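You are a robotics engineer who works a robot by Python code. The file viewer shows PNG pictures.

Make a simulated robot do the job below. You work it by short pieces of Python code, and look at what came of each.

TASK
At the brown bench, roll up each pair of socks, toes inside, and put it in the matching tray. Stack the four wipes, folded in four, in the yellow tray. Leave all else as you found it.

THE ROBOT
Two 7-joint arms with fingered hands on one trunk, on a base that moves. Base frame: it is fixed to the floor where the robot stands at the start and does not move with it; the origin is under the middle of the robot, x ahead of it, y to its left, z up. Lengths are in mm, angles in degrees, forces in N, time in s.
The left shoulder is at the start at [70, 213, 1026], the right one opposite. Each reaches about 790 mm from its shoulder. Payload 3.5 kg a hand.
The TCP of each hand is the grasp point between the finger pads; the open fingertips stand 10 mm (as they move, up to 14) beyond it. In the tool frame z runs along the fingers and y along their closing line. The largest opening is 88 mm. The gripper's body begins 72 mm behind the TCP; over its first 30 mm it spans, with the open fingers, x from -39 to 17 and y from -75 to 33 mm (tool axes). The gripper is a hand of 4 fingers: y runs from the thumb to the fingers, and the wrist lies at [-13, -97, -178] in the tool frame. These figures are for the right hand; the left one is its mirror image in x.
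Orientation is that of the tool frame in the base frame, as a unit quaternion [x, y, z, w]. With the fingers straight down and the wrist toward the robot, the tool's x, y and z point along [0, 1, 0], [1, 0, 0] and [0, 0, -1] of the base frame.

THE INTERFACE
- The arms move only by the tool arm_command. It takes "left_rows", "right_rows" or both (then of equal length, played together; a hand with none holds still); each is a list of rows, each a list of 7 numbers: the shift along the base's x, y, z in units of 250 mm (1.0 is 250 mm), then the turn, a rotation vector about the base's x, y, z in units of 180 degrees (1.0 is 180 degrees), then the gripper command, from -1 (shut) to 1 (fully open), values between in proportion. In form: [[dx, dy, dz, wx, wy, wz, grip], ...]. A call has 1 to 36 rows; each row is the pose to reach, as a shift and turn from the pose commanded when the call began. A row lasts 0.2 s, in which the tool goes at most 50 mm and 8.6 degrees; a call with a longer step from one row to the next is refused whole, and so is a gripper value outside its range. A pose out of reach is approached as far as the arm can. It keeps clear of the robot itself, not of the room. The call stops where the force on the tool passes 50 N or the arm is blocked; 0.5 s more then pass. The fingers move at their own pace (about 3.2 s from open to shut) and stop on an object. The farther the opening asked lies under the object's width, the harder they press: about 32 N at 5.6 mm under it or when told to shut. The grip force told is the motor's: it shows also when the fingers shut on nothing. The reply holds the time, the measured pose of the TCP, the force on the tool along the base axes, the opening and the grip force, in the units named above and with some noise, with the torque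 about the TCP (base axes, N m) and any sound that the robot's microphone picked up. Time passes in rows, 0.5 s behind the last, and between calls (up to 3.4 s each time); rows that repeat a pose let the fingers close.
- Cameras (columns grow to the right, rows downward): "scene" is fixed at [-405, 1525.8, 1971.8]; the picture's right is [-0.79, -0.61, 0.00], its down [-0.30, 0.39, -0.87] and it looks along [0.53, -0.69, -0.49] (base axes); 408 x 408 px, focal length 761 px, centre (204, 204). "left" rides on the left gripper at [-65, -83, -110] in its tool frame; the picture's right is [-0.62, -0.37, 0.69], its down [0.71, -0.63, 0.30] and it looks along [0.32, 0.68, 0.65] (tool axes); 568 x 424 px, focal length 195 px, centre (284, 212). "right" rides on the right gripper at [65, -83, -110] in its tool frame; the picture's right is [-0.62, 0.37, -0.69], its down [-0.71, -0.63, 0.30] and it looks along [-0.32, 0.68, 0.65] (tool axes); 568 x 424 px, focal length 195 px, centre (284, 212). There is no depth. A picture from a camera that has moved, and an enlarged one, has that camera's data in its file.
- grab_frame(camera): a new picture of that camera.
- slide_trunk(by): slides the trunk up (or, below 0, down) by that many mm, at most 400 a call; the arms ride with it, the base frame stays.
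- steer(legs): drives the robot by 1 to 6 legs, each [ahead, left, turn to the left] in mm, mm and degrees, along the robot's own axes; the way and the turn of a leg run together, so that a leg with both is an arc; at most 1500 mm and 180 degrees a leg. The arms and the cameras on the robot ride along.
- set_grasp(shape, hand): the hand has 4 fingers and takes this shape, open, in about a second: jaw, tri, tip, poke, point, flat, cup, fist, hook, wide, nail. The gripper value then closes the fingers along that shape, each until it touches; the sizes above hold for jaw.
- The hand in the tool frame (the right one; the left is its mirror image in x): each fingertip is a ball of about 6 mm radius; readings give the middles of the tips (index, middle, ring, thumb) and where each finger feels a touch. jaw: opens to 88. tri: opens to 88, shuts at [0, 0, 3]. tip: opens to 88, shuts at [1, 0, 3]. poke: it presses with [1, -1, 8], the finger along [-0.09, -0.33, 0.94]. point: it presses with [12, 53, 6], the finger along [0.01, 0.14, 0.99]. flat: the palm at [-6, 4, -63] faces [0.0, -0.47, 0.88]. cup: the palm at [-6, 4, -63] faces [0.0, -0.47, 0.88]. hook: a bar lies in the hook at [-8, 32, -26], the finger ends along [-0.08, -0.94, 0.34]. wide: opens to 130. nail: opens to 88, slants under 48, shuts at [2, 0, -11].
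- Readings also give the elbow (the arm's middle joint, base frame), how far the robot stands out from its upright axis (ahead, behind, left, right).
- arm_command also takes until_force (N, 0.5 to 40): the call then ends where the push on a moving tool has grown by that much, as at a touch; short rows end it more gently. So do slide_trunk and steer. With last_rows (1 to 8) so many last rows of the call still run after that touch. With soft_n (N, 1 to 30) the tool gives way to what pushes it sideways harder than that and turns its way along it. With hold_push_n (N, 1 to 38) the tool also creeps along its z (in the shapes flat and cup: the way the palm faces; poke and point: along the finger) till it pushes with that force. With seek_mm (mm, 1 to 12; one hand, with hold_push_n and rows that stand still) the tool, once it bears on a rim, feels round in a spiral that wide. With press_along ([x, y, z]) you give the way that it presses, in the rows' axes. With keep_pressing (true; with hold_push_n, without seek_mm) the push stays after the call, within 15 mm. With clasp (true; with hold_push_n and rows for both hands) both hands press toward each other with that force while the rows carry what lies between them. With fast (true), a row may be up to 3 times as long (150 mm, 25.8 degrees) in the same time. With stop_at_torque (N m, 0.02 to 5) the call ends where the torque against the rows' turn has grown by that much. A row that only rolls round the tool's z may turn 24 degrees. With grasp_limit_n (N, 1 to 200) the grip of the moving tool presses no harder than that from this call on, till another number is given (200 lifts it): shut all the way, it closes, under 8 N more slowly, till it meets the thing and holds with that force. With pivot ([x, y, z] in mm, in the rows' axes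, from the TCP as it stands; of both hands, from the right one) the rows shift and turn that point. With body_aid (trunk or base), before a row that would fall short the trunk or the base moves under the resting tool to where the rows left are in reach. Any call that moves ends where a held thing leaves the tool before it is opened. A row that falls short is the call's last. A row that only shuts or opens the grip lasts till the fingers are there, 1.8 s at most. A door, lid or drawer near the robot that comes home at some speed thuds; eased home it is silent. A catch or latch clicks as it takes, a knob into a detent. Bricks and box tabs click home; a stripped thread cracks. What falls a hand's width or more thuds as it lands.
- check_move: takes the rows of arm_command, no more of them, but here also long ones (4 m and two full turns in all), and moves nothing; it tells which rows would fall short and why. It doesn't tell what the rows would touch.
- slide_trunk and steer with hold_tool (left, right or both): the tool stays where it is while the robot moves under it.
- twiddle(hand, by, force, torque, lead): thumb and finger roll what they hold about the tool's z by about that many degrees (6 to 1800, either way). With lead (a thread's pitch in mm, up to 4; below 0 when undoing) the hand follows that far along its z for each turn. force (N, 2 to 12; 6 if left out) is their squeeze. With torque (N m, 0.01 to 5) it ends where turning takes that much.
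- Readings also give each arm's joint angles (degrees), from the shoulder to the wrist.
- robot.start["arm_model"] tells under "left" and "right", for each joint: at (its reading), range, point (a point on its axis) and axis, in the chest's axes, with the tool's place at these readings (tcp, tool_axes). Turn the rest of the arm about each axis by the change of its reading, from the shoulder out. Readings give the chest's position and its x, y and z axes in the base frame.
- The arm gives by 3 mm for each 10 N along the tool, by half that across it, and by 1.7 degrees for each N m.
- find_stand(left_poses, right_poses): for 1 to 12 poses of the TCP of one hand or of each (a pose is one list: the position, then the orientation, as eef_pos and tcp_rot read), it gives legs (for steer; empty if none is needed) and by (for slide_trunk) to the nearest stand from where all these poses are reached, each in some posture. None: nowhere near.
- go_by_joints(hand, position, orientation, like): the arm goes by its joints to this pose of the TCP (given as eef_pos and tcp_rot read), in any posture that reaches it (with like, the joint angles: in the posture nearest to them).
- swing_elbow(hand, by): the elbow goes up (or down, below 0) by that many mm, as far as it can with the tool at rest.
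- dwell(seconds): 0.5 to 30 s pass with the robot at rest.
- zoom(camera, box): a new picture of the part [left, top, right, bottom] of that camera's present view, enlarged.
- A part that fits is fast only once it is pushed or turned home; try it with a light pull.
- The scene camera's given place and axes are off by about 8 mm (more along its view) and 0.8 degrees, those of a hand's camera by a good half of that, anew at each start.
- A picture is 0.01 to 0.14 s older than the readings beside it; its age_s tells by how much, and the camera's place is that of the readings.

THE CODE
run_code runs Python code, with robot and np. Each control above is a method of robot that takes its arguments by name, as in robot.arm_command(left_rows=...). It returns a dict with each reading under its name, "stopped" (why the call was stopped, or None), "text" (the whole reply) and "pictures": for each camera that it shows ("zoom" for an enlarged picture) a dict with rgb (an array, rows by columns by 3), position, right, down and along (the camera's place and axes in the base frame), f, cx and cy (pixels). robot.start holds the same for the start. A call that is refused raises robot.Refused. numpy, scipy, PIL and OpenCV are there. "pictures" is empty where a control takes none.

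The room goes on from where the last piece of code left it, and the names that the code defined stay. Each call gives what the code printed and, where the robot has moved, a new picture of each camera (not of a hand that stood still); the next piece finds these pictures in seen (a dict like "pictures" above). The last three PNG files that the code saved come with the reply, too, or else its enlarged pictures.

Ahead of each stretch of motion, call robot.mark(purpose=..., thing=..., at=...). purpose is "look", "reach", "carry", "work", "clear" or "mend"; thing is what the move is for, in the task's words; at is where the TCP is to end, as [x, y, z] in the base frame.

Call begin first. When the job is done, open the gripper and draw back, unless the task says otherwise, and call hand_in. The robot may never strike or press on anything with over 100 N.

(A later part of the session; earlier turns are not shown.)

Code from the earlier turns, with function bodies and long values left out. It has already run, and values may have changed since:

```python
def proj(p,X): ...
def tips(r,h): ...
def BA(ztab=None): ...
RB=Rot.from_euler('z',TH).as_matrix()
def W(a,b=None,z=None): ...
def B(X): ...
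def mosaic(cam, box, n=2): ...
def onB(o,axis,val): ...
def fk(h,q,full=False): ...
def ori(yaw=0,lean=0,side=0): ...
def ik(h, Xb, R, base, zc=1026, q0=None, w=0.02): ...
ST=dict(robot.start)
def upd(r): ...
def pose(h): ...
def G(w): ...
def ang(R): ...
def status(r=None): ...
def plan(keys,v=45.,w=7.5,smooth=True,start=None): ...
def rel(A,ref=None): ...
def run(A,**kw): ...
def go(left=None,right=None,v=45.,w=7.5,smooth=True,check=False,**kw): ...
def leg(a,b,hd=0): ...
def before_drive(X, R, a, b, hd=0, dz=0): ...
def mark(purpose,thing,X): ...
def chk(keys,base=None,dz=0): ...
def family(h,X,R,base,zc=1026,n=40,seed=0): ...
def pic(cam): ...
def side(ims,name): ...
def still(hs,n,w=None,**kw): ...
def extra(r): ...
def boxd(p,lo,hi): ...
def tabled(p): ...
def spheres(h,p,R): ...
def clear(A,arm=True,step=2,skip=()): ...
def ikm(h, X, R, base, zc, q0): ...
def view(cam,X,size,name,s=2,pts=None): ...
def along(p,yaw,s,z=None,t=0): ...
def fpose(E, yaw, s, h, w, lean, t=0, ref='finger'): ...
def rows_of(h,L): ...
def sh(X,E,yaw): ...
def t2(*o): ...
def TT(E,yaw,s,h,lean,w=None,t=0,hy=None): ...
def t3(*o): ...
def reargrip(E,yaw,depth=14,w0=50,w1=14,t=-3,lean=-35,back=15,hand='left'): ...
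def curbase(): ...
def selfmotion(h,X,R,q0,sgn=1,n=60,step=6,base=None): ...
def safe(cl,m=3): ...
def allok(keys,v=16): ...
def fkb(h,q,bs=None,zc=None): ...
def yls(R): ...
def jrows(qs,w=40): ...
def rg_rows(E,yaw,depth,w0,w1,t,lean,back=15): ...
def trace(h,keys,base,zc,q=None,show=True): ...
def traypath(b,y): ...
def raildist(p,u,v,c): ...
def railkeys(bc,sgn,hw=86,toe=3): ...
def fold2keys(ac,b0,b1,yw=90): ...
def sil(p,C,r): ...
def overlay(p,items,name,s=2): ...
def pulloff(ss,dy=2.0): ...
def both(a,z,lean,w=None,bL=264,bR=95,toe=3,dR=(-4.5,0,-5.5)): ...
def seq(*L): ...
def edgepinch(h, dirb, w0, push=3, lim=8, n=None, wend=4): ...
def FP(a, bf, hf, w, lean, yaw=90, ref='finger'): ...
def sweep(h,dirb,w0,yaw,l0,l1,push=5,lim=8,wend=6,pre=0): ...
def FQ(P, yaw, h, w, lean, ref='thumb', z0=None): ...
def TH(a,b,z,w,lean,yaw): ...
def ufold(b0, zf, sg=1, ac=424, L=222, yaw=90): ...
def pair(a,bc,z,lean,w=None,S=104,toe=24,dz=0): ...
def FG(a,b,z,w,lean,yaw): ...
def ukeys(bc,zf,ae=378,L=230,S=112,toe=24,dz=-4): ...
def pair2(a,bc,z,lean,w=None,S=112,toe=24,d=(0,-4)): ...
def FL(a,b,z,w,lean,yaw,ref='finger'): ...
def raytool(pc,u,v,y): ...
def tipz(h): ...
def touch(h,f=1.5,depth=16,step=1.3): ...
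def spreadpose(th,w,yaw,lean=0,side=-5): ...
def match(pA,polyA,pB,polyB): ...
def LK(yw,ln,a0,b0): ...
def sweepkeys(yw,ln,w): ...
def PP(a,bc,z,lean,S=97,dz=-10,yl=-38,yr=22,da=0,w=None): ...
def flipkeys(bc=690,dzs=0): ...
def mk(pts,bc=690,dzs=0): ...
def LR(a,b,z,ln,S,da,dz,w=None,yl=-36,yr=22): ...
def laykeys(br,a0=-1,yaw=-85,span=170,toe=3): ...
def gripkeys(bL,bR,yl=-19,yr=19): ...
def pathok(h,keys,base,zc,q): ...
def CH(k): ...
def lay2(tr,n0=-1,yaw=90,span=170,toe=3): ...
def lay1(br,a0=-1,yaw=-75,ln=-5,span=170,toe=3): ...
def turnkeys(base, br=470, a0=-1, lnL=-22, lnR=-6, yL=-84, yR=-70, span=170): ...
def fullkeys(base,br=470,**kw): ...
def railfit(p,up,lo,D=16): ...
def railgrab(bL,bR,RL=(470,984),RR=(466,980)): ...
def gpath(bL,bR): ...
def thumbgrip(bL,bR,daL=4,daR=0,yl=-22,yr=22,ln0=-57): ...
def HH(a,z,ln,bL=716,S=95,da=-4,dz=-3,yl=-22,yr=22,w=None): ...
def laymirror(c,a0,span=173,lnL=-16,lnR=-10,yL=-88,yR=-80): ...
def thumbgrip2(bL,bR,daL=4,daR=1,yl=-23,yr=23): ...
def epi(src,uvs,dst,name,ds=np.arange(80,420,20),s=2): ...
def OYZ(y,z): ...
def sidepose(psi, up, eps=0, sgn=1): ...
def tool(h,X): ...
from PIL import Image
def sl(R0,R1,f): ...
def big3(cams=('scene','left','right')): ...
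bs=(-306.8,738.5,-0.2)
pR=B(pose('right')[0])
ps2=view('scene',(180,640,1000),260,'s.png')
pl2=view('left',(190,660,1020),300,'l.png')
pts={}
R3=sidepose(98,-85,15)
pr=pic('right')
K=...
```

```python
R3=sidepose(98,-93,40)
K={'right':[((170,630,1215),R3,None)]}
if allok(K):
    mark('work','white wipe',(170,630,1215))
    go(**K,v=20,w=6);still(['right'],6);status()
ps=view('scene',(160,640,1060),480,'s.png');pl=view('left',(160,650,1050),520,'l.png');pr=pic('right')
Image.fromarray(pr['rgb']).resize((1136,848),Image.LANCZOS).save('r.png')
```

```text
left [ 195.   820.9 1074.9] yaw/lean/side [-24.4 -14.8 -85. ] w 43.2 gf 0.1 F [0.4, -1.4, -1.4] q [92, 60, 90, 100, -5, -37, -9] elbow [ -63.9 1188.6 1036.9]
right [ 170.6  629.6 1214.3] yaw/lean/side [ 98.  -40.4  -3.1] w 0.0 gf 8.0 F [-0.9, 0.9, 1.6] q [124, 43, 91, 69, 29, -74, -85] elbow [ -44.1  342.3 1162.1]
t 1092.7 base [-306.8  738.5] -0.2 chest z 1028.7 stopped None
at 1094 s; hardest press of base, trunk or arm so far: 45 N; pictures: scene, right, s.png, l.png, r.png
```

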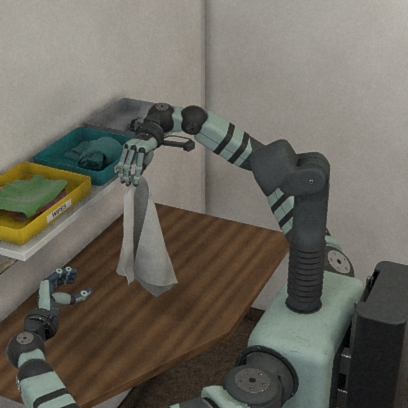

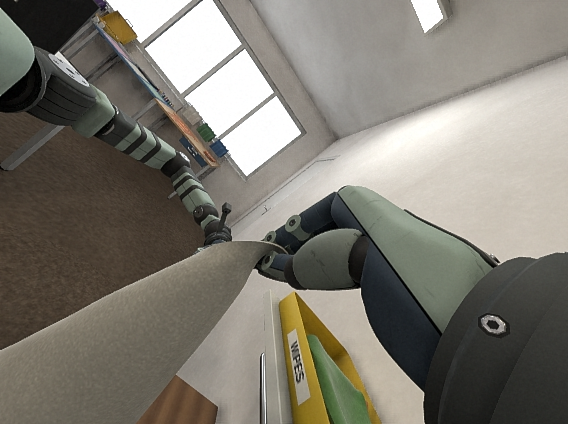

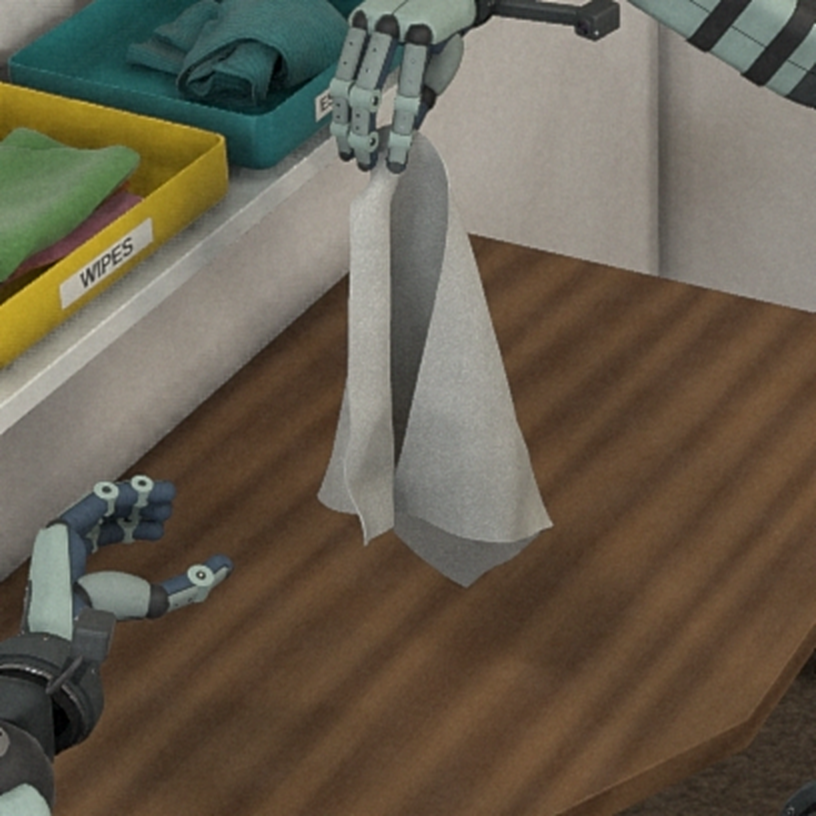

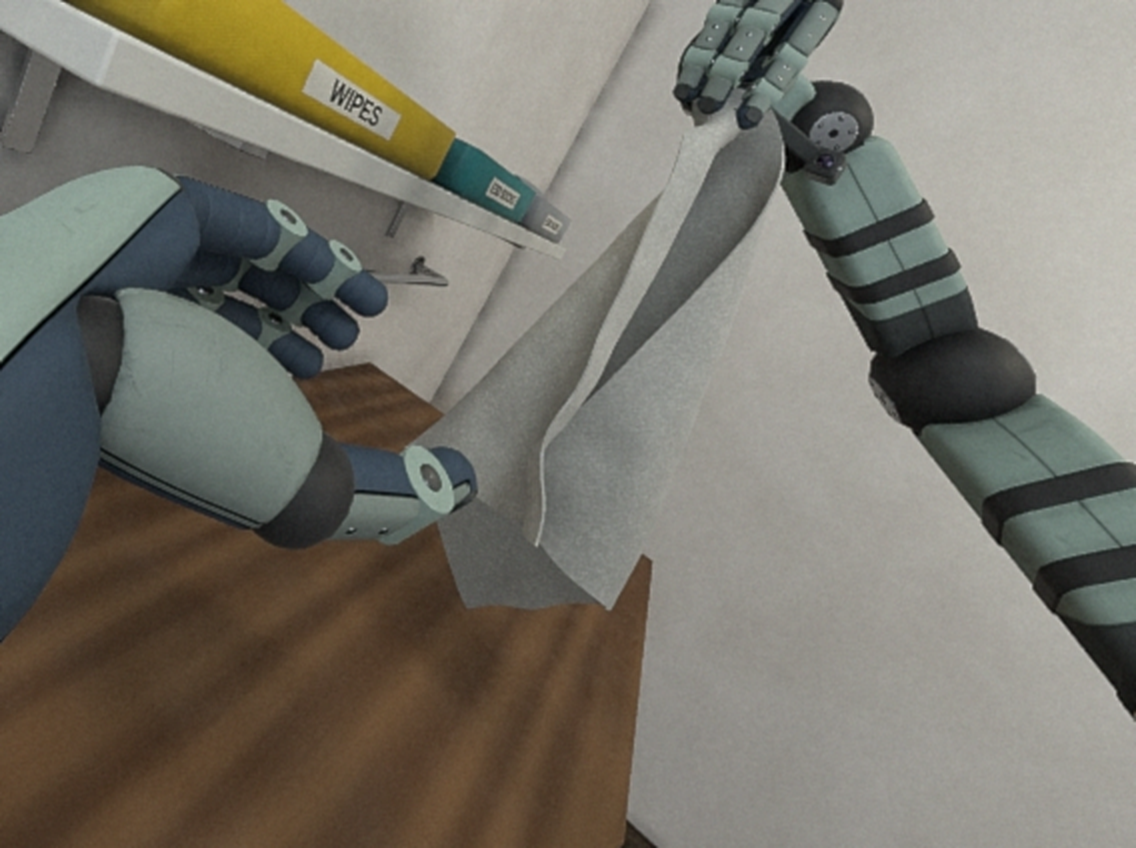

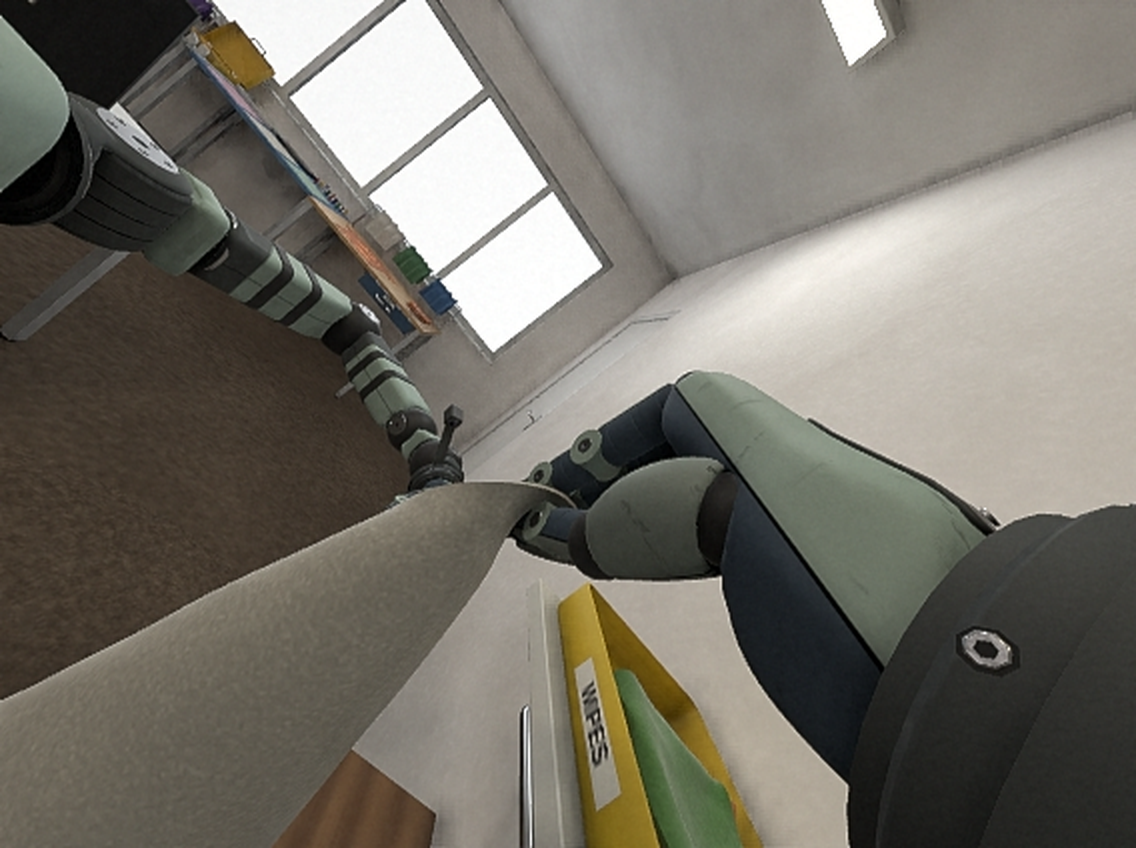

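```python
pR=B(pose('right')[0])
for n,a,b in [('C4',(366,545),(538,547)),('edge',(345,465),(543,445)),('P',(552,525),(610,610)),('C1',(468,587),(467,608))]:
    X,e=t3((ps,*a),(pl,*b));pts[n]=X;print(n,X.round(0),e,np.linalg.norm(X-pR).round())
ps2=view('scene',pts['C4']+[0,0,20],200,'s.png');pl2=view('left',pts['C4']+[0,0,25],190,'l.png')
print({k:v for k,v in ST.items() if 'stand' in k or 'out' in k})
```

```text
C4 [ 144.  721. 1020.] [0.1, 0.1] 217.0
edge [ 166.  702. 1052.] [3.9, 3.9] 177.0
P [ 94. 587. 959.] [3.0, 3.0] 270.0
C1 [157. 584. 895.] [0.4, 0.4] 323.0
{'stands out': [570.0, 260.0, 520.0, 460.0], "left joints allow a turn about the tool's z of": [70.0, -130.0], "right joints allow a turn about the tool's z of": [140.0, -40.0], 'left hand out of reach, approached as far as the arm can': 'row 4 (row 4: the arm is stretched; short by 5.0 mm and 0.0 degrees)', 'right hand out of reach, approached as far as the arm can': 'row 1'}
at 1094 s; hardest press of base, trunk or arm so far: 45 N; pictures: s.png, l.png
```

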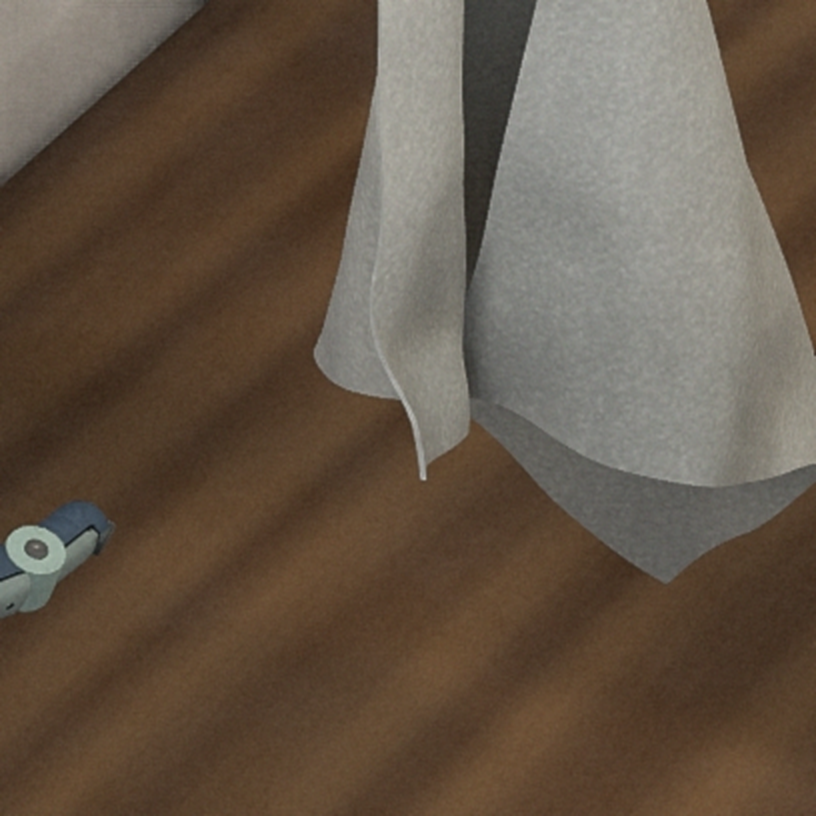

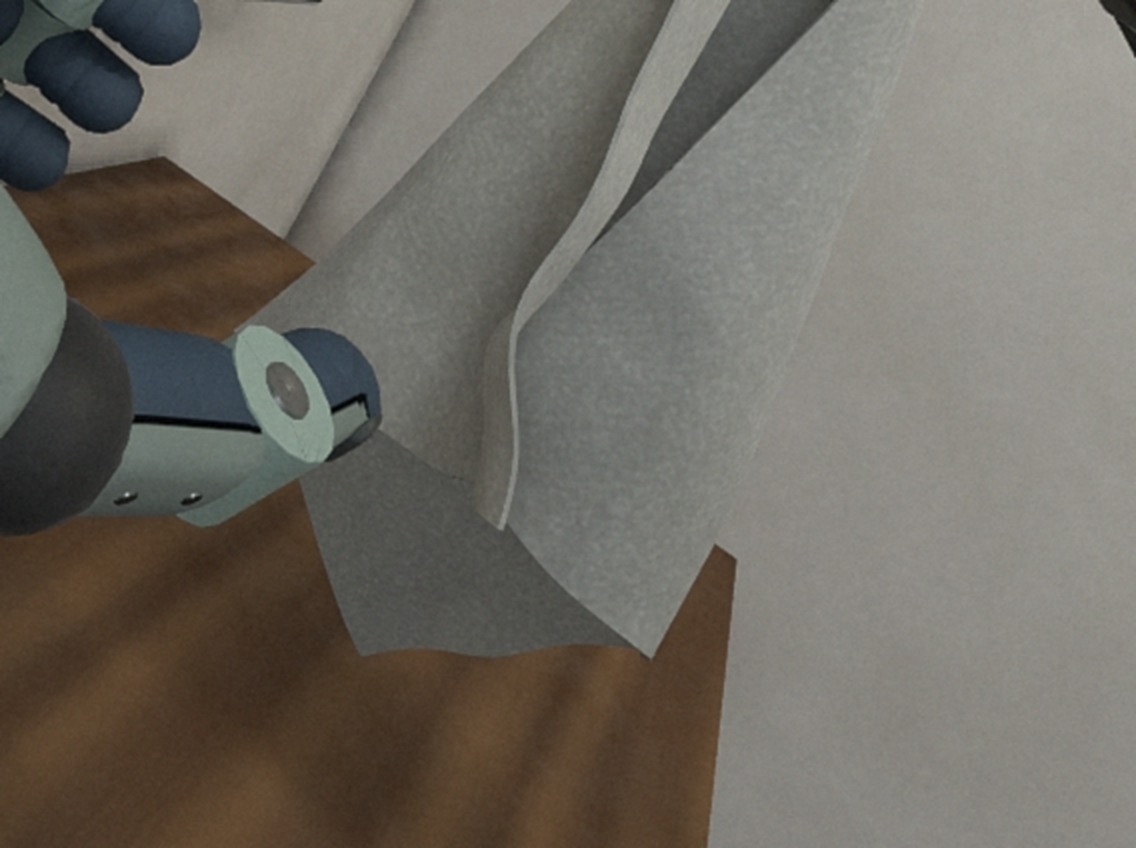

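```python
def RW(pitch=12,roll=0,yaw=0):
    # right hand pointing at the wall, thumb on the right; roll>0 brings the thumb on top
    z=np.array([np.cos(np.radians(pitch))*np.cos(np.radians(yaw)),np.cos(np.radians(pitch))*np.sin(np.radians(yaw)),-np.sin(np.radians(pitch))])
    y0=np.array([-np.sin(np.radians(yaw)),np.cos(np.radians(yaw)),0]);x0=np.cross(y0,z)
    return OYZ(y0*np.cos(np.radians(roll))+x0*np.sin(np.radians(roll)),z)
Lp=[(470,1030),(400,975),(325,932),(337,888),(390,838),(435,808),(457,797)]
for base in [(-320,775,-28),(-340,720,-28),(-380,680,-28),(-420,620,-20),(-450,560,-10)]:
    out=[]
    for roll in(0,20):
        kr=[((-15,b,z),RW(15,roll)) for b,z in Lp]
        q0=ik('right',kr[0][0],kr[0][1],base,1029,ST['right_joint angles'])[0]
        e,mm,q,Q=pathok('right',kr,base,1029,q0);out.append((e,mm,Q[0].tolist(),Q[2].tolist(),q.tolist()))
    kl=[((192,b,z),ori(-84,-22)) for b,z in Lp]
    e,mm,q,Q=pathok('left',kl,base,1029,ik('left',kl[0][0],kl[0][1],base,1029,ST['left_joint angles'])[0])
    print(base,'L',e,mm,Q[2].tolist());print('   R',out)
```

```text
(-320, 775, -28) L 0 16.0 [107.0, -7.0, 58.0, 44.0, 11.0, -23.0, -60.0]
   R [(48.2, np.float64(3.0), [116.0, 86.0, 83.0, 139.0, 20.0, -17.0, -158.0], [24.0, 98.0, 144.0, 117.0, -2.0, -38.0, -169.0], [114.0, 24.0, -18.0, 117.0, -81.0, -10.0, -169.0]), (51.9, np.float64(3.0), [167.0, 2.0, -34.0, 137.0, -79.0, -17.0, -159.0], [143.0, 26.0, -36.0, 109.0, -79.0, -25.0, -167.0], [122.0, 3.0, -29.0, 121.0, -81.0, -3.0, -169.0])]
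(-340, 720, -28) L 0 29.0 [110.0, 6.0, 61.0, 60.0, 12.0, -18.0, -65.0]
   R [(39.2, np.float64(3.0), [167.0, 52.0, 13.0, 141.0, -20.0, -7.0, -151.0], [155.0, 59.0, -7.0, 121.0, -34.0, -28.0, -169.0], [115.0, 12.0, -15.0, 123.0, -81.0, 2.0, -169.0]), (47.1, np.float64(3.0), [125.0, 69.0, 84.0, 141.0, 31.0, -9.0, -159.0], [142.0, 15.0, -35.0, 118.0, -81.0, -16.0, -169.0], [124.0, -10.0, -24.0, 128.0, -81.0, 12.0, -169.0])]
(-380, 680, -28) L 0 35.0 [110.0, 12.0, 58.0, 60.0, 10.0, -23.0, -67.0]
   R [(27.8, np.float64(3.0), [120.0, 60.0, 76.0, 140.0, 12.0, 7.0, -150.0], [142.0, 59.0, 12.0, 123.0, -27.0, -18.0, -169.0], [113.0, 3.0, -8.0, 122.0, -81.0, 15.0, -169.0]), (29.0, np.float64(3.0), [137.0, 53.0, 65.0, 137.0, 18.0, -0.0, -155.0], [146.0, 18.0, -19.0, 121.0, -64.0, -11.0, -169.0], [122.0, -18.0, -17.0, 126.0, -81.0, 24.0, -169.0])]
(-420, 620, -20) L 0 27.0 [107.0, 4.0, 53.0, 45.0, 0.0, -36.0, -64.0]
   R [(26.9, np.float64(3.0), [126.0, 53.0, 71.0, 141.0, 13.0, 21.0, -142.0], [146.0, 54.0, 4.0, 130.0, -33.0, -5.0, -169.0], [114.0, -2.0, -5.0, 125.0, -81.0, 30.0, -169.0]), (20.4, np.float64(3.0), [136.0, 47.0, 70.0, 137.0, 24.0, 10.0, -145.0], [148.0, 13.0, -21.0, 129.0, -66.0, -0.0, -169.0], [121.0, -20.0, -13.0, 129.0, -80.0, 37.0, -169.0])]
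(-450, 560, -10) L 5.5 9.0 [96.0, -13.0, 55.0, 11.0, -0.0, -56.0, -69.0]
   R [(28.2, np.float64(3.0), [167.0, 9.0, 12.0, 141.0, -41.0, 31.0, -127.0], [141.0, 18.0, -25.0, 138.0, -81.0, 11.0, -169.0], [114.0, -3.0, -3.0, 128.0, -81.0, 43.0, -169.0]), (17.8, np.float64(3.0), [130.0, 44.0, 82.0, 138.0, 40.0, 19.0, -134.0], [146.0, 3.0, -31.0, 137.0, -77.0, 10.0, -169.0], [120.0, -20.0, -11.0, 131.0, -79.0, 49.0, -169.0])]
at 1094 s; hardest press of base, trunk or arm so far: 45 N; pictures: none, as the robot has not moved
```

```python
import itertools,time
Lp=[(450,1030),(330,932),(390,838),(457,797)]
res=[];t0=time.time()
for base in [(-340,720,-28),(-400,660,-20),(-380,700,-10),(-400,620,0)]:
  for zc in(1029,1100):
    kl=[((192,b,z),ori(-84,-22)) for b,z in Lp]
    eL,mL,q,Q=pathok('left',kl,base,zc,np.array([110,6,61,60,12,-18,-65.]))
    print(base,zc,'L',eL,mL)
    if eL>2: continue
    for pitch,roll,yaw in itertools.product((15,30),(-40,-20,0),(0,20)):
        kr=[((-15,b,z),RW(pitch,roll,yaw)) for b,z in Lp]
        e,mm,q,Q=pathok('right',kr,base,zc,np.array([124,43,91,100,29,-20,-120.]))
        if e<3: print('    ',pitch,roll,yaw,e,mm,Q[0].astype(int).tolist(),q.astype(int).tolist())
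print(time.time()-t0)
```

```text
(-340, 720, -28) 1029 L 0 30.0
     15 -40 20 0 7.0 [98, 79, 76, 133, -14, -22, -138] [67, 62, 61, 113, -38, -35, -165]
     15 -20 20 0.1 3.0 [104, 77, 80, 129, -1, -31, -150] [101, 40, 10, 111, -67, -26, -169]
     30 -40 20 0 12.0 [107, 78, 82, 132, 5, -22, -124] [75, 67, 63, 120, -17, -24, -160]
     30 -20 0 0.2 3.0 [116, 76, 86, 140, 21, -6, -127] [111, 39, 5, 131, -58, 4, -169]
     30 -20 20 0 3.0 [112, 73, 84, 126, 15, -33, -138] [102, 59, 37, 119, -19, -26, -169]
     30 0 0 2.0 3.0 [121, 71, 87, 135, 31, -17, -139] [118, 6, -19, 130, -81, 8, -169]
     30 0 20 0 3.0 [118, 67, 84, 122, 27, -41, -155] [121, 24, -4, 118, -56, -20, -169]
(-340, 720, -28) 1100 L 0 30.0
     15 -40 20 0 7.0 [88, 77, 70, 131, -20, -25, -150] [55, 54, 63, 98, -45, -40, -165]
     15 -20 20 0 3.0 [96, 77, 73, 129, -6, -31, -163] [84, 37, 17, 97, -70, -28, -169]
     30 -40 20 0 8.0 [99, 78, 74, 132, -1, -21, -137] [66, 60, 61, 109, -25, -29, -164]
     30 -20 20 0 3.0 [104, 74, 77, 128, 11, -30, -150] [94, 47, 26, 109, -39, -26, -169]
     30 0 20 0 3.0 [111, 69, 78, 125, 24, -35, -164] [105, 14, -10, 107, -71, -13, -169]
(-400, 660, -20) 1029 L 0 23.0
     15 -40 20 0 3.0 [96, 74, 78, 135, -15, -7, -140] [64, 58, 63, 114, -41, -23, -169]
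     15 -20 20 0.1 3.0 [103, 73, 81, 132, -1, -16, -150] [100, 30, 5, 112, -77, -10, -169]
     30 -40 20 0 10.0 [107, 73, 83, 134, 6, -8, -122] [73, 63, 64, 122, -22, -11, -160]
     30 -20 0 0.3 3.0 [117, 68, 86, 141, 24, 9, -121] [106, 33, 11, 131, -63, 18, -169]
     30 -20 20 0 3.0 [112, 69, 85, 128, 16, -20, -135] [91, 60, 51, 121, -15, -14, -169]
     30 0 0 0.2 3.0 [122, 64, 87, 135, 33, -5, -132] [119, 26, 5, 132, -52, 17, -169]
     30 0 20 0 3.0 [118, 64, 85, 123, 26, -30, -149] [120, 32, 10, 120, -41, -11, -169]
(-400, 660, -20) 1100 L 0 23.0
     15 -40 20 0 4.0 [85, 72, 72, 133, -22, -11, -153] [53, 51, 64, 100, -47, -29, -168]
     15 -20 20 0 3.0 [94, 73, 74, 131, -7, -16, -163] [84, 30, 12, 98, -77, -12, -169]
     30 -40 20 0 8.0 [97, 73, 76, 134, -3, -6, -136] [63, 56, 63, 110, -30, -17, -164]
     30 -20 20 0 3.0 [103, 70, 78, 130, 10, -16, -146] [89, 46, 32, 111, -37, -15, -169]
     30 0 0 0.9 3.0 [112, 66, 80, 139, 26, 5, -143] [103, 4, -11, 120, -81, 25, -169]
     30 0 20 0 3.0 [110, 65, 79, 127, 22, -23, -159] [106, 19, 1, 110, -60, -6, -169]
(-380, 700, -10) 1029 L 24.5 3.0
(-380, 700, -10) 1100 L 25.3 3.0
(-400, 620, 0) 1029 L 29.4 3.0
(-400, 620, 0) 1100 L 30.5 3.0
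13.712788105010986
at 1094 s; hardest press of base, trunk or arm so far: 45 N; pictures: none, as the robot has not moved
```

```python
Lp=[(360,1030),(524,922),(450,845),(378,797)]
for base in [(-340,690,-30),(-380,650,-25),(-420,600,-20)]:
  zc=1029
  for yL,sd in((-84,0),(-75,0),(-80,15)):
    kl=[((192,b,z),ori(yL,-16,sd)) for b,z in Lp]
    eL,mL,q,Q=pathok('left',kl,base,zc,np.array([110,6,61,60,12,-18,-65.]))
    print(base,zc,'L',yL,sd,eL,mL,[int(x[3]) for x in Q])
  for pitch,yaw in itertools.product((10,20,30),(0,12)):
    for rolls in((-25,-35,-45,-50),(-40,-50,-60,-65)):
        kr=[((-15,b,z),RW(pitch,r,yaw)) for (b,z),r in zip(Lp,rolls)]
        e,mm,q,Q=pathok('right',kr,base,zc,np.array([124,43,91,100,29,-20,-120.]))
        if e<1: print('    ',pitch,yaw,rolls,e,mm,Q[0].astype(int).tolist(),Q[1].astype(int).tolist(),q.astype(int).tolist())
```

```text
(-340, 690, -30) 1029 L -84 0 0 39.0 [68, 105, 95, 79]
(-340, 690, -30) 1029 L -75 0 0 34.0 [73, 110, 100, 84]
(-340, 690, -30) 1029 L -80 15 0 28.0 [80, 116, 105, 90]
(-380, 650, -25) 1029 L -84 0 0 35.0 [59, 94, 85, 70]
(-380, 650, -25) 1029 L -75 0 0 36.0 [65, 100, 91, 76]
(-380, 650, -25) 1029 L -80 15 0 36.0 [73, 107, 98, 83]
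(-420, 600, -20) 1029 L -84 0 0 31.0 [46, 81, 73, 58]
(-420, 600, -20) 1029 L -75 0 0 33.0 [55, 88, 80, 66]
(-420, 600, -20) 1029 L -80 15 0 35.0 [66, 97, 89, 76]
     20 12 (-25, -35, -45, -50) 0.2 3.0 [105, 74, 81, 131, 3, -9, -142] [89, 38, 59, 137, -39, 28, -169] [72, 53, 48, 115, -57, -8, -158]
     30 12 (-25, -35, -45, -50) 0 6.0 [111, 71, 84, 128, 15, -12, -131] [84, 43, 80, 138, -8, 33, -148] [62, 62, 71, 122, -31, -2, -156]
     30 12 (-40, -50, -60, -65) 0 5.0 [107, 74, 83, 133, 7, -2, -122] [73, 40, 80, 139, -26, 40, -156] [56, 59, 72, 123, -43, 3, -151]
at 1094 s; hardest press of base, trunk or arm so far: 45 N; pictures: none, as the robot has not moved
```

```python
for base in [(-450,540,-20),(-480,500,-15),(-450,460,-15),(-500,450,-7),(-550,500,-7)]:
  zc=1029
  for yL,sd in((-80,0),(-70,0),(-78,15),(-70,25)):
    kl=[((192,b,z),ori(yL,-16,sd)) for b,z in Lp]
    eL,mL,q,Q=pathok('left',kl,base,zc,np.array([110,6,61,60,12,-18,-65.]))
    print(base,zc,'L',yL,sd,eL,mL,[int(x[3]) for x in Q])
  for pitch,yaw in itertools.product((10,20),(0,12)):
    for rolls in((-25,-35,-45,-50),(-40,-50,-60,-65)):
        kr=[((-15,b,z),RW(pitch,r,yaw)) for (b,z),r in zip(Lp,rolls)]
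        e,mm,q,Q=pathok('right',kr,base,zc,np.array([124,43,91,100,29,-20,-120.]))
        if e<1: print('    ',pitch,yaw,rolls,e,mm,Q[0].astype(int).tolist(),Q[1].astype(int).tolist(),q.astype(int).tolist())
```

```text
(-450, 540, -20) 1029 L -80 0 0 39.0 [51, 77, 73, 61]
(-450, 540, -20) 1029 L -70 0 0 42.0 [60, 85, 81, 70]
(-450, 540, -20) 1029 L -78 15 0 41.0 [69, 93, 88, 78]
(-450, 540, -20) 1029 L -70 25 0 36.0 [79, 104, 98, 87]
     20 12 (-25, -35, -45, -50) 0 3.0 [102, 61, 84, 130, 2, 3, -141] [78, 27, 74, 128, -30, 35, -169] [71, 40, 49, 113, -59, 3, -160]
     20 12 (-40, -50, -60, -65) 0.2 3.0 [96, 61, 84, 133, -8, 12, -136] [86, 16, 54, 126, -65, 39, -169] [70, 33, 42, 110, -77, 9, -152]
(-480, 500, -15) 1029 L -80 0 0.1 25.0 [27, 60, 56, 43]
(-480, 500, -15) 1029 L -70 0 0 34.0 [44, 70, 67, 56]
(-480, 500, -15) 1029 L -78 15 0 37.0 [57, 80, 76, 66]
(-480, 500, -15) 1029 L -70 25 0 38.0 [71, 93, 88, 78]
     20 12 (-25, -35, -45, -50) 0 3.0 [102, 58, 84, 130, 3, 11, -140] [77, 23, 76, 123, -31, 39, -169] [71, 36, 49, 111, -64, 9, -162]
     20 12 (-40, -50, -60, -65) 0.1 3.0 [96, 58, 84, 132, -8, 20, -136] [82, 14, 60, 120, -61, 42, -169] [66, 31, 48, 108, -76, 13, -155]
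(-450, 460, -15) 1029 L -80 0 0 44.0 [55, 73, 72, 64]
(-450, 460, -15) 1029 L -70 0 0 44.0 [65, 81, 80, 73]
(-450, 460, -15) 1029 L -78 15 0 40.0 [74, 90, 88, 81]
(-450, 460, -15) 1029 L -70 25 0 35.0 [85, 103, 100, 91]
(-500, 450, -7) 1029 L -80 0 18.5 9.0 [11, 27, 22, 11]
(-500, 450, -7) 1029 L -70 0 4.3 9.0 [11, 48, 45, 31]
(-500, 450, -7) 1029 L -78 15 0 27.0 [38, 62, 59, 49]
(-500, 450, -7) 1029 L -70 25 0 31.0 [59, 79, 76, 66]
     20 12 (-25, -35, -45, -50) 0.1 3.0 [104, 59, 84, 133, 5, 21, -138] [83, 20, 70, 120, -40, 46, -169] [77, 28, 36, 110, -81, 21, -164]
(-550, 500, -7) 1029 L -80 0 58.5 9.0 [11, 11, 11, 11]
(-550, 500, -7) 1029 L -70 0 45.0 9.0 [11, 11, 11, 11]
(-550, 500, -7) 1029 L -78 15 30.8 9.0 [11, 24, 11, 11]
(-550, 500, -7) 1029 L -70 25 7.6 9.0 [11, 57, 48, 22]
     10 12 (-25, -35, -45, -50) 0.1 3.0 [96, 62, 81, 122, -11, 7, -154] [87, 23, 58, 111, -53, 30, -169] [66, 35, 52, 93, -73, 3, -156]
     10 12 (-40, -50, -60, -65) 0.1 3.0 [88, 60, 82, 123, -23, 13, -150] [77, 21, 63, 108, -63, 29, -169] [59, 32, 58, 90, -79, 5, -148]
     20 0 (-25, -35, -45, -50) 0.1 3.0 [105, 58, 82, 127, 6, 27, -137] [84, 21, 68, 115, -45, 52, -169] [76, 29, 40, 103, -81, 30, -161]
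     20 12 (-25, -35, -45, -50) 0 7.0 [103, 61, 82, 121, 3, 7, -141] [79, 30, 78, 115, -26, 33, -161] [60, 45, 72, 104, -49, 5, -159]
     20 12 (-40, -50, -60, -65) 0 8.0 [97, 61, 83, 123, -8, 16, -136] [72, 26, 79, 114, -42, 35, -164] [54, 41, 73, 102, -59, 8, -152]
at 1094 s; hardest press of base, trunk or arm so far: 45 N; pictures: none, as the robot has not moved
```

```python
RLp=sidepose(0,-22,14,-1);T=np.array([155,695,1028.])
zb=RLp.apply([0,0,1])@RB
K={'left':[(tuple(T-zb*55),RLp,44)]}
print(T-zb*55)
if allok(K):
    mark('reach','white wipe',T)
    go(**K,v=18);still(['left'],2);status()
pl3=view('left',pts['C4']+[0,0,10],150,'l.png');ps3=view('scene',pts['C4']+[0,0,20],200,'s.png')
```

```text
[ 150.01559545  745.995112   1047.99135471]
left [ 149.9  745.4 1047.4] yaw/lean/side [  0.3 -13.9 -68.1] w 43.2 gf 0.1 F [0.1, -1.0, -1.4] q [105, 59, 89, 134, 19, 23, -5] elbow [ -67.2 1187.7 1076.1]
right [ 170.5  629.8 1214.3] yaw/lean/side [ 97.9 -40.5  -3. ] w 0.0 gf 8.1 F [-1.0, 0.8, 1.6] q [124, 43, 91, 70, 28, -73, -85] elbow [ -43.1  342.2 1162.9]
t 1095.8 base [-306.8  738.5] -0.2 chest z 1030.1 stopped None
at 1098 s; hardest press of base, trunk or arm so far: 45 N; pictures: scene, left, l.png, s.png
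```

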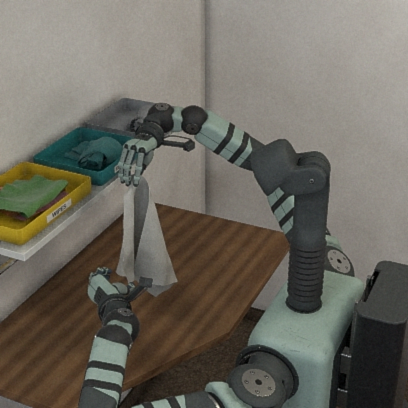

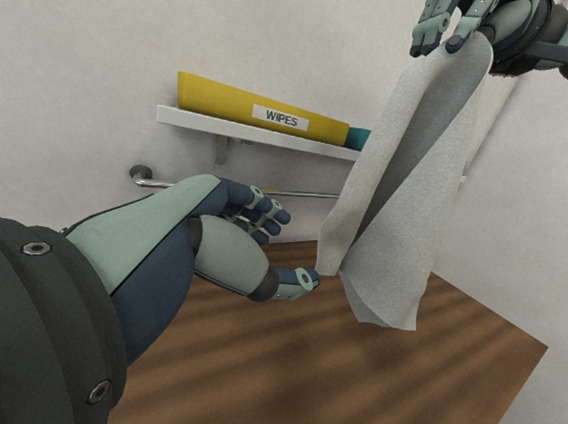

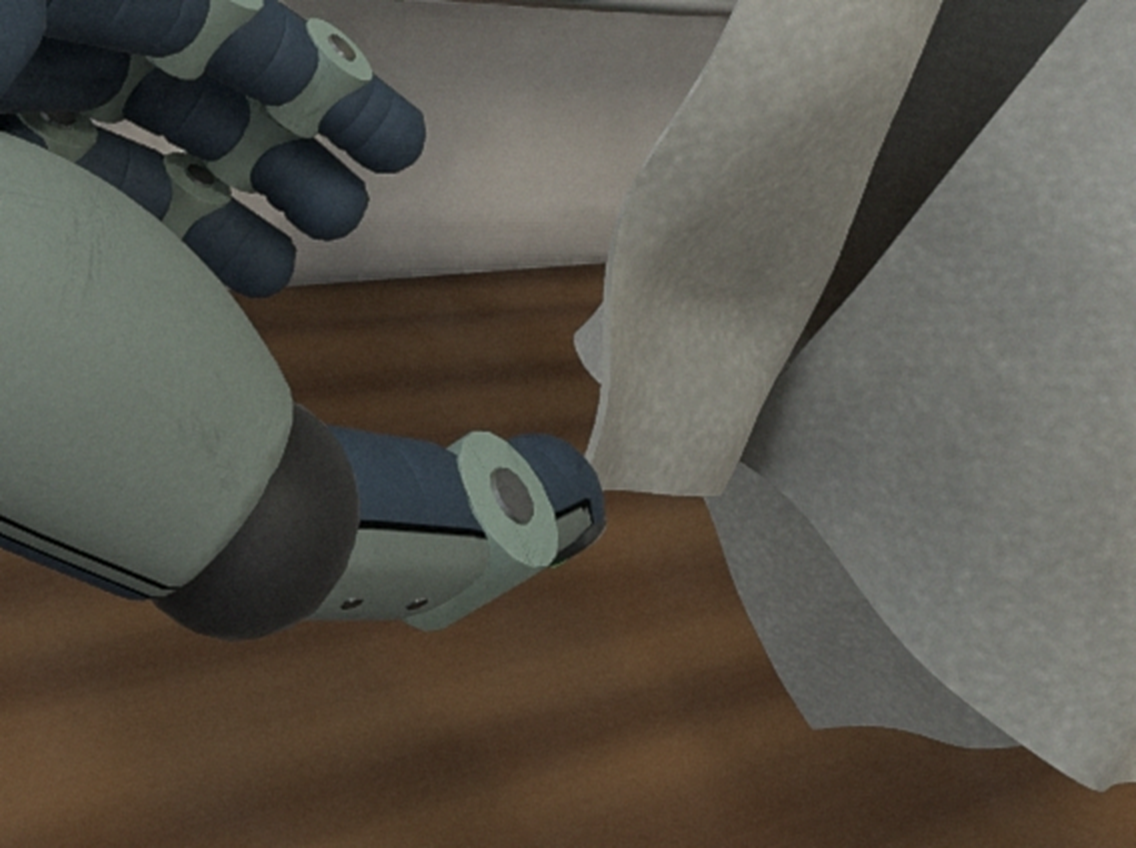

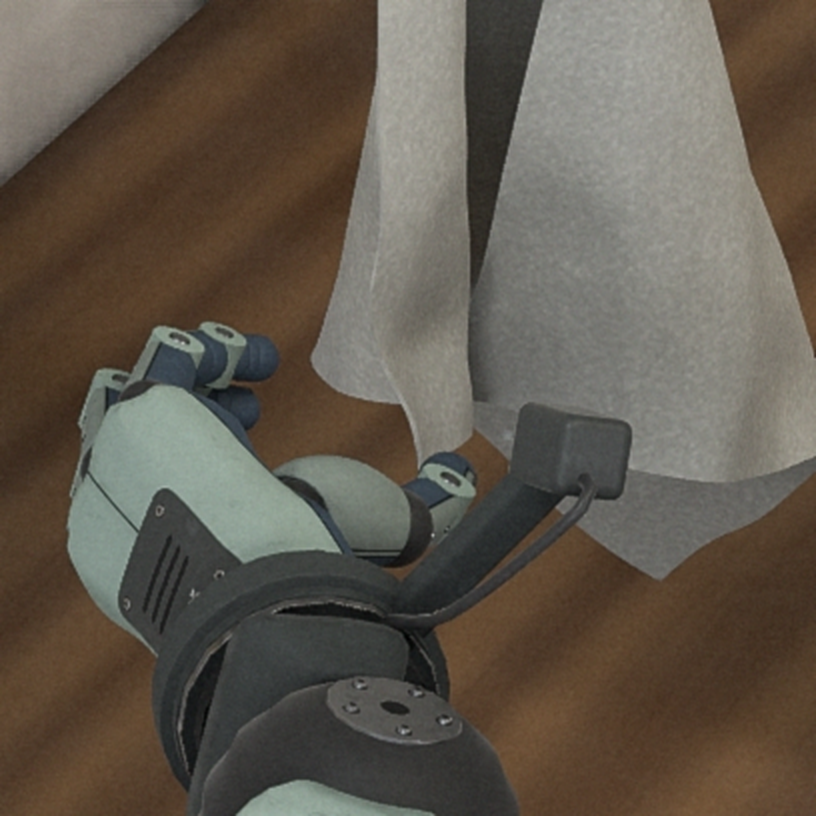

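```python
for n,a,b in [('C4',(502,530),(577,487)),('C1',(362,655),(814,727)),('bot',(478,510),(680,495)),('edge',(515,335),(632,190))]:
    X,e=t3((pl2,*a),(pl3,*b));print(n,X.round(0),e,tool('left',X))
print(proj(pl3,W(pts['C4']))*2, tool('left',pts['C4']))
```

```text
C4 [ 145.  716. 1018.] [0.3, 0.3] [ 14.7 -12.3  37.8]
C1 [158. 594. 905.] [3.3, 3.3] [ 73.6 -26.8 192.7]
bot [ 151.  685. 1005.] [0.6, 0.6] [16.3 -9.9 71.2]
edge [ 163.  706. 1053.] [3.8, 3.8] [-16.6  13.4  35.3]
[551.69553002 484.93535751] [ 14.8 -12.1  31.8]
at 1098 s; hardest press of base, trunk or arm so far: 45 N; pictures: none, as the robot has not moved
```

```python
p,R=pose('left');T=B(p+R.apply([-5,0,57]));print(T)
K={'left':[(tuple(T),RLp,36)]}
if allok(K):
    go(**K,v=11);still(['left'],2,0,grasp_limit_n=8);still(['left'],1,0);status()
pl3=view('left',T,170,'l.png');ps3=view('scene',T,200,'s.png')
print(ST.get('left_touch'),[k for k in ST if 'left' in k])
```

```text
[ 154.2  690.7 1031.3]
left [ 154.3  690.9 1031.8] yaw/lean/side [  0.2 -14.3 -67.9] w 0.0 gf 8.0 F [0.2, -1.1, -1.2] q [103, 47, 87, 131, 17, 32, -6] elbow [ -21.6 1145.8 1080. ]
right [ 170.5  629.5 1214.4] yaw/lean/side [ 97.9 -40.5  -3. ] w 0.0 gf 8.5 F [-1.1, 0.8, 1.6] q [124, 43, 91, 70, 28, -73, -85] elbow [ -44.2  342.6 1163. ]
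t 1102.4 base [-306.8  738.5] -0.2 chest z 1030.1 stopped None
[[-5.8, 7.5, -4.4], None, None, [0.0, -7.2, -4.6]] ['left_eef_pos', 'left_tcp_rot', 'left_contact_force', 'left_wrist_torque', 'left_width', 'left_gripper_force', 'left_shape', 'left_fingertips', 'left_joint angles', 'left_elbow', 'trunk travel left (down, up)', "left joints allow a turn about the tool's z of", 'left_mean force', 'left hand out of reach, approached as far as the arm can', 'stopped in row 7 (left hand)', 'left_touch', 'stopped in row 4 (left hand)', 'stopped in row 6 (left hand)', 'stopped in row 9 (left hand)']
at 1103 s; hardest press of base, trunk or arm so far: 45 N; pictures: scene, left, l.png, s.png
```

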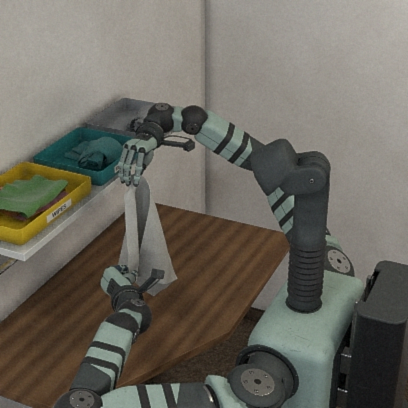

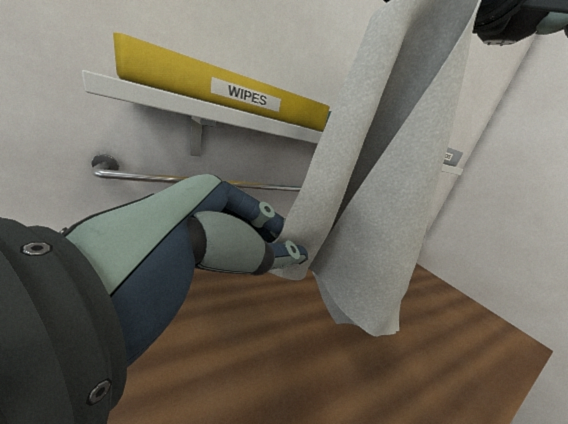

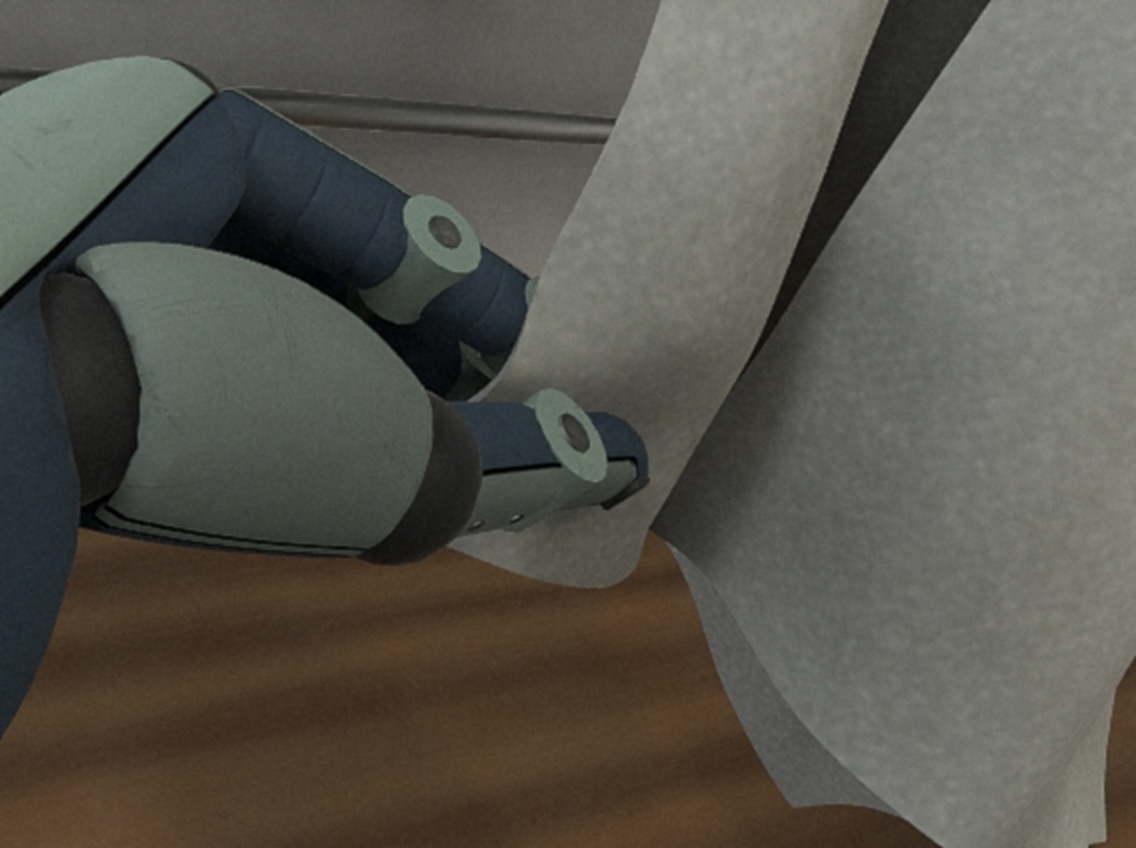

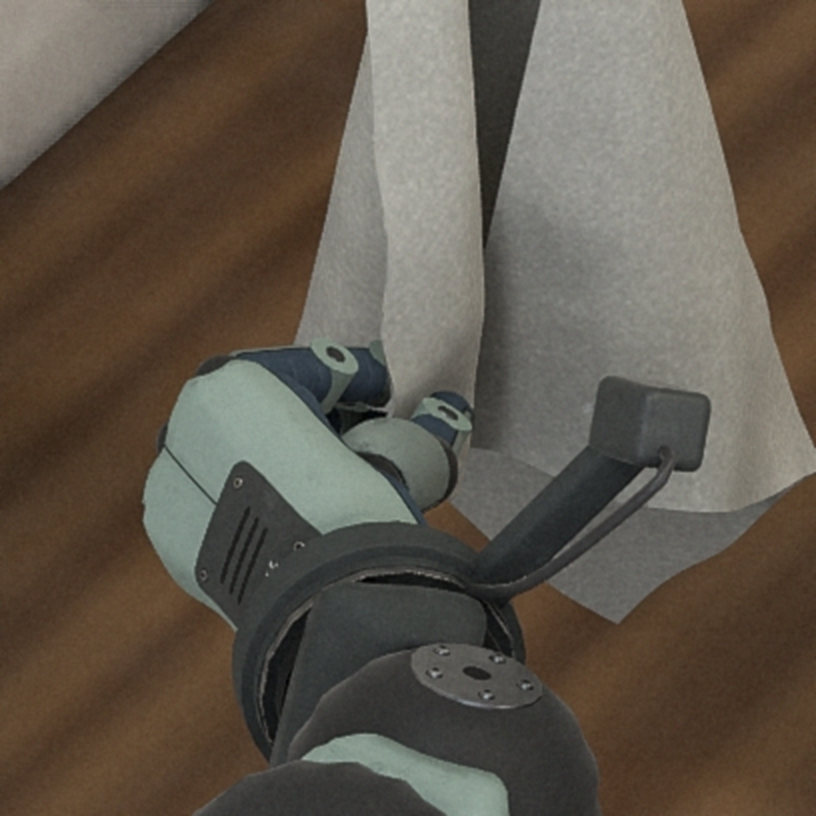

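```python
print(ST['trunk travel left (down, up)'])
Lp=[(360,1035),(524,922),(450,845),(378,797)]
for base,zc in [((-450,560,-20),1029),((-450,560,-20),930),((-490,540,-15),1029),((-490,540,-15),930),((-530,520,-10),930)]:
  for yL,sd in((-78,10),(-72,20)):
    kl=[((178,b,z),ori(yL,-16,sd)) for b,z in Lp]
    eL,mL,q,Q=pathok('left',kl,base,zc,np.array([110,6,61,60,12,-18,-65.]))
    print(base,zc,'L',yL,sd,eL,mL,[int(x[3]) for x in Q])
  for pitch,yaw in ((10,8),(18,8),(18,15),(28,8),(28,15)):
    for rolls in((-25,-35,-45,-50),):
        kr=[((-15,b,z),RW(pitch,r,yaw)) for (b,z),r in zip(Lp,rolls)]
        e,mm,q,Q=pathok('right',kr,base,zc,np.array([124,43,91,100,29,-20,-120.]))
        if e<1: print('    ',pitch,yaw,e,mm,Q[0].astype(int).tolist(),Q[1].astype(int).tolist(),q.astype(int).tolist())
```

```text
[-593.0, 247.0]
(-450, 560, -20) 1029 L -78 10 0 40.0 [65, 92, 86, 75]
(-450, 560, -20) 1029 L -72 20 0 38.0 [75, 103, 96, 84]
     18 8 0.2 3.0 [102, 64, 83, 131, 1, 6, -142] [100, 15, 43, 129, -64, 40, -169] [80, 30, 29, 110, -81, 10, -158]
     18 15 0 3.0 [102, 64, 83, 127, 0, -6, -143] [75, 33, 77, 128, -26, 26, -169] [61, 48, 67, 110, -46, -9, -161]
     28 8 0 6.0 [109, 61, 85, 129, 13, 2, -129] [82, 30, 79, 131, -15, 43, -153] [61, 51, 70, 120, -39, 8, -161]
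     28 15 0 12.0 [108, 62, 85, 124, 11, -8, -132] [83, 33, 80, 129, -10, 31, -149] [62, 53, 73, 117, -31, -1, -156]
(-450, 560, -20) 930 L -78 10 0 30.0 [46, 86, 86, 78]
(-450, 560, -20) 930 L -72 20 0 26.0 [59, 97, 96, 87]
     18 8 0 4.0 [116, 61, 91, 125, 14, 1, -125] [92, 31, 85, 134, -11, 45, -147] [66, 54, 76, 129, -39, 10, -164]
     18 15 0 12.0 [113, 61, 91, 121, 10, -10, -128] [92, 34, 86, 132, -9, 33, -145] [68, 56, 77, 125, -33, 1, -157]
     28 8 0 8.0 [121, 57, 92, 120, 24, -6, -116] [105, 30, 87, 132, 13, 42, -114] [73, 57, 77, 132, -26, 19, -151]
     28 15 0 11.0 [119, 57, 92, 116, 20, -16, -120] [103, 34, 87, 130, 8, 30, -121] [76, 58, 77, 128, -21, 9, -146]
(-490, 540, -15) 1029 L -78 10 0 28.0 [42, 75, 69, 55]
(-490, 540, -15) 1029 L -72 20 0 31.0 [59, 88, 81, 69]
     18 8 0.1 3.0 [102, 62, 83, 128, 1, 9, -142] [87, 25, 62, 124, -45, 39, -169] [73, 38, 44, 108, -70, 9, -159]
     18 15 0 4.0 [102, 63, 83, 124, 0, -3, -143] [76, 32, 79, 123, -25, 26, -167] [57, 48, 73, 107, -44, -7, -160]
     28 8 0 9.0 [109, 60, 84, 125, 14, 5, -129] [84, 30, 78, 126, -15, 43, -149] [63, 49, 69, 116, -41, 12, -159]
     28 15 0 15.0 [108, 61, 85, 121, 12, -6, -132] [84, 33, 80, 124, -10, 31, -147] [64, 51, 73, 113, -34, 2, -154]
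(-490, 540, -15) 930 L -78 10 7.1 9.0 [11, 68, 68, 58]
(-490, 540, -15) 930 L -72 20 0 22.0 [37, 82, 81, 72]
     10 8 0.2 3.0 [111, 61, 89, 125, 5, 8, -136] [84, 29, 83, 128, -29, 41, -169] [91, 34, 33, 118, -81, 14, -162]
     18 8 0 6.0 [116, 59, 90, 122, 15, 4, -126] [94, 30, 84, 128, -12, 45, -146] [68, 52, 74, 125, -42, 14, -162]
     18 15 0 14.0 [114, 60, 91, 118, 11, -7, -129] [93, 34, 85, 126, -9, 33, -144] [69, 55, 77, 122, -35, 4, -156]
     28 8 0 13.0 [121, 56, 91, 117, 25, -3, -117] [105, 30, 86, 127, 12, 42, -115] [76, 55, 75, 128, -28, 22, -150]
     28 15 0 16.0 [119, 56, 91, 113, 22, -13, -121] [102, 33, 87, 125, 8, 31, -122] [76, 57, 78, 125, -22, 12, -145]
(-530, 520, -10) 930 L -78 10 36.2 9.0 [11, 39, 40, 17]
(-530, 520, -10) 930 L -72 20 15.5 9.0 [11, 62, 61, 50]
     10 8 0.1 3.0 [111, 60, 88, 121, 5, 10, -137] [87, 30, 82, 122, -29, 40, -166] [80, 43, 52, 115, -66, 13, -163]
     18 8 0 9.0 [116, 59, 89, 119, 16, 6, -127] [95, 31, 82, 122, -12, 44, -144] [71, 51, 73, 120, -44, 16, -160]
     18 15 0 16.0 [114, 59, 90, 114, 12, -5, -130] [94, 34, 85, 121, -9, 32, -143] [70, 54, 77, 118, -36, 7, -154]
     28 8 0 18.0 [121, 55, 90, 114, 26, -1, -118] [105, 30, 85, 121, 12, 41, -117] [78, 54, 74, 124, -30, 25, -148]
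     28 15 0 21.0 [119, 56, 90, 109, 23, -11, -122] [102, 33, 86, 119, 8, 30, -122] [78, 56, 76, 121, -24, 14, -143]
at 1103 s; hardest press of base, trunk or arm so far: 45 N; pictures: none, as the robot has not moved
```

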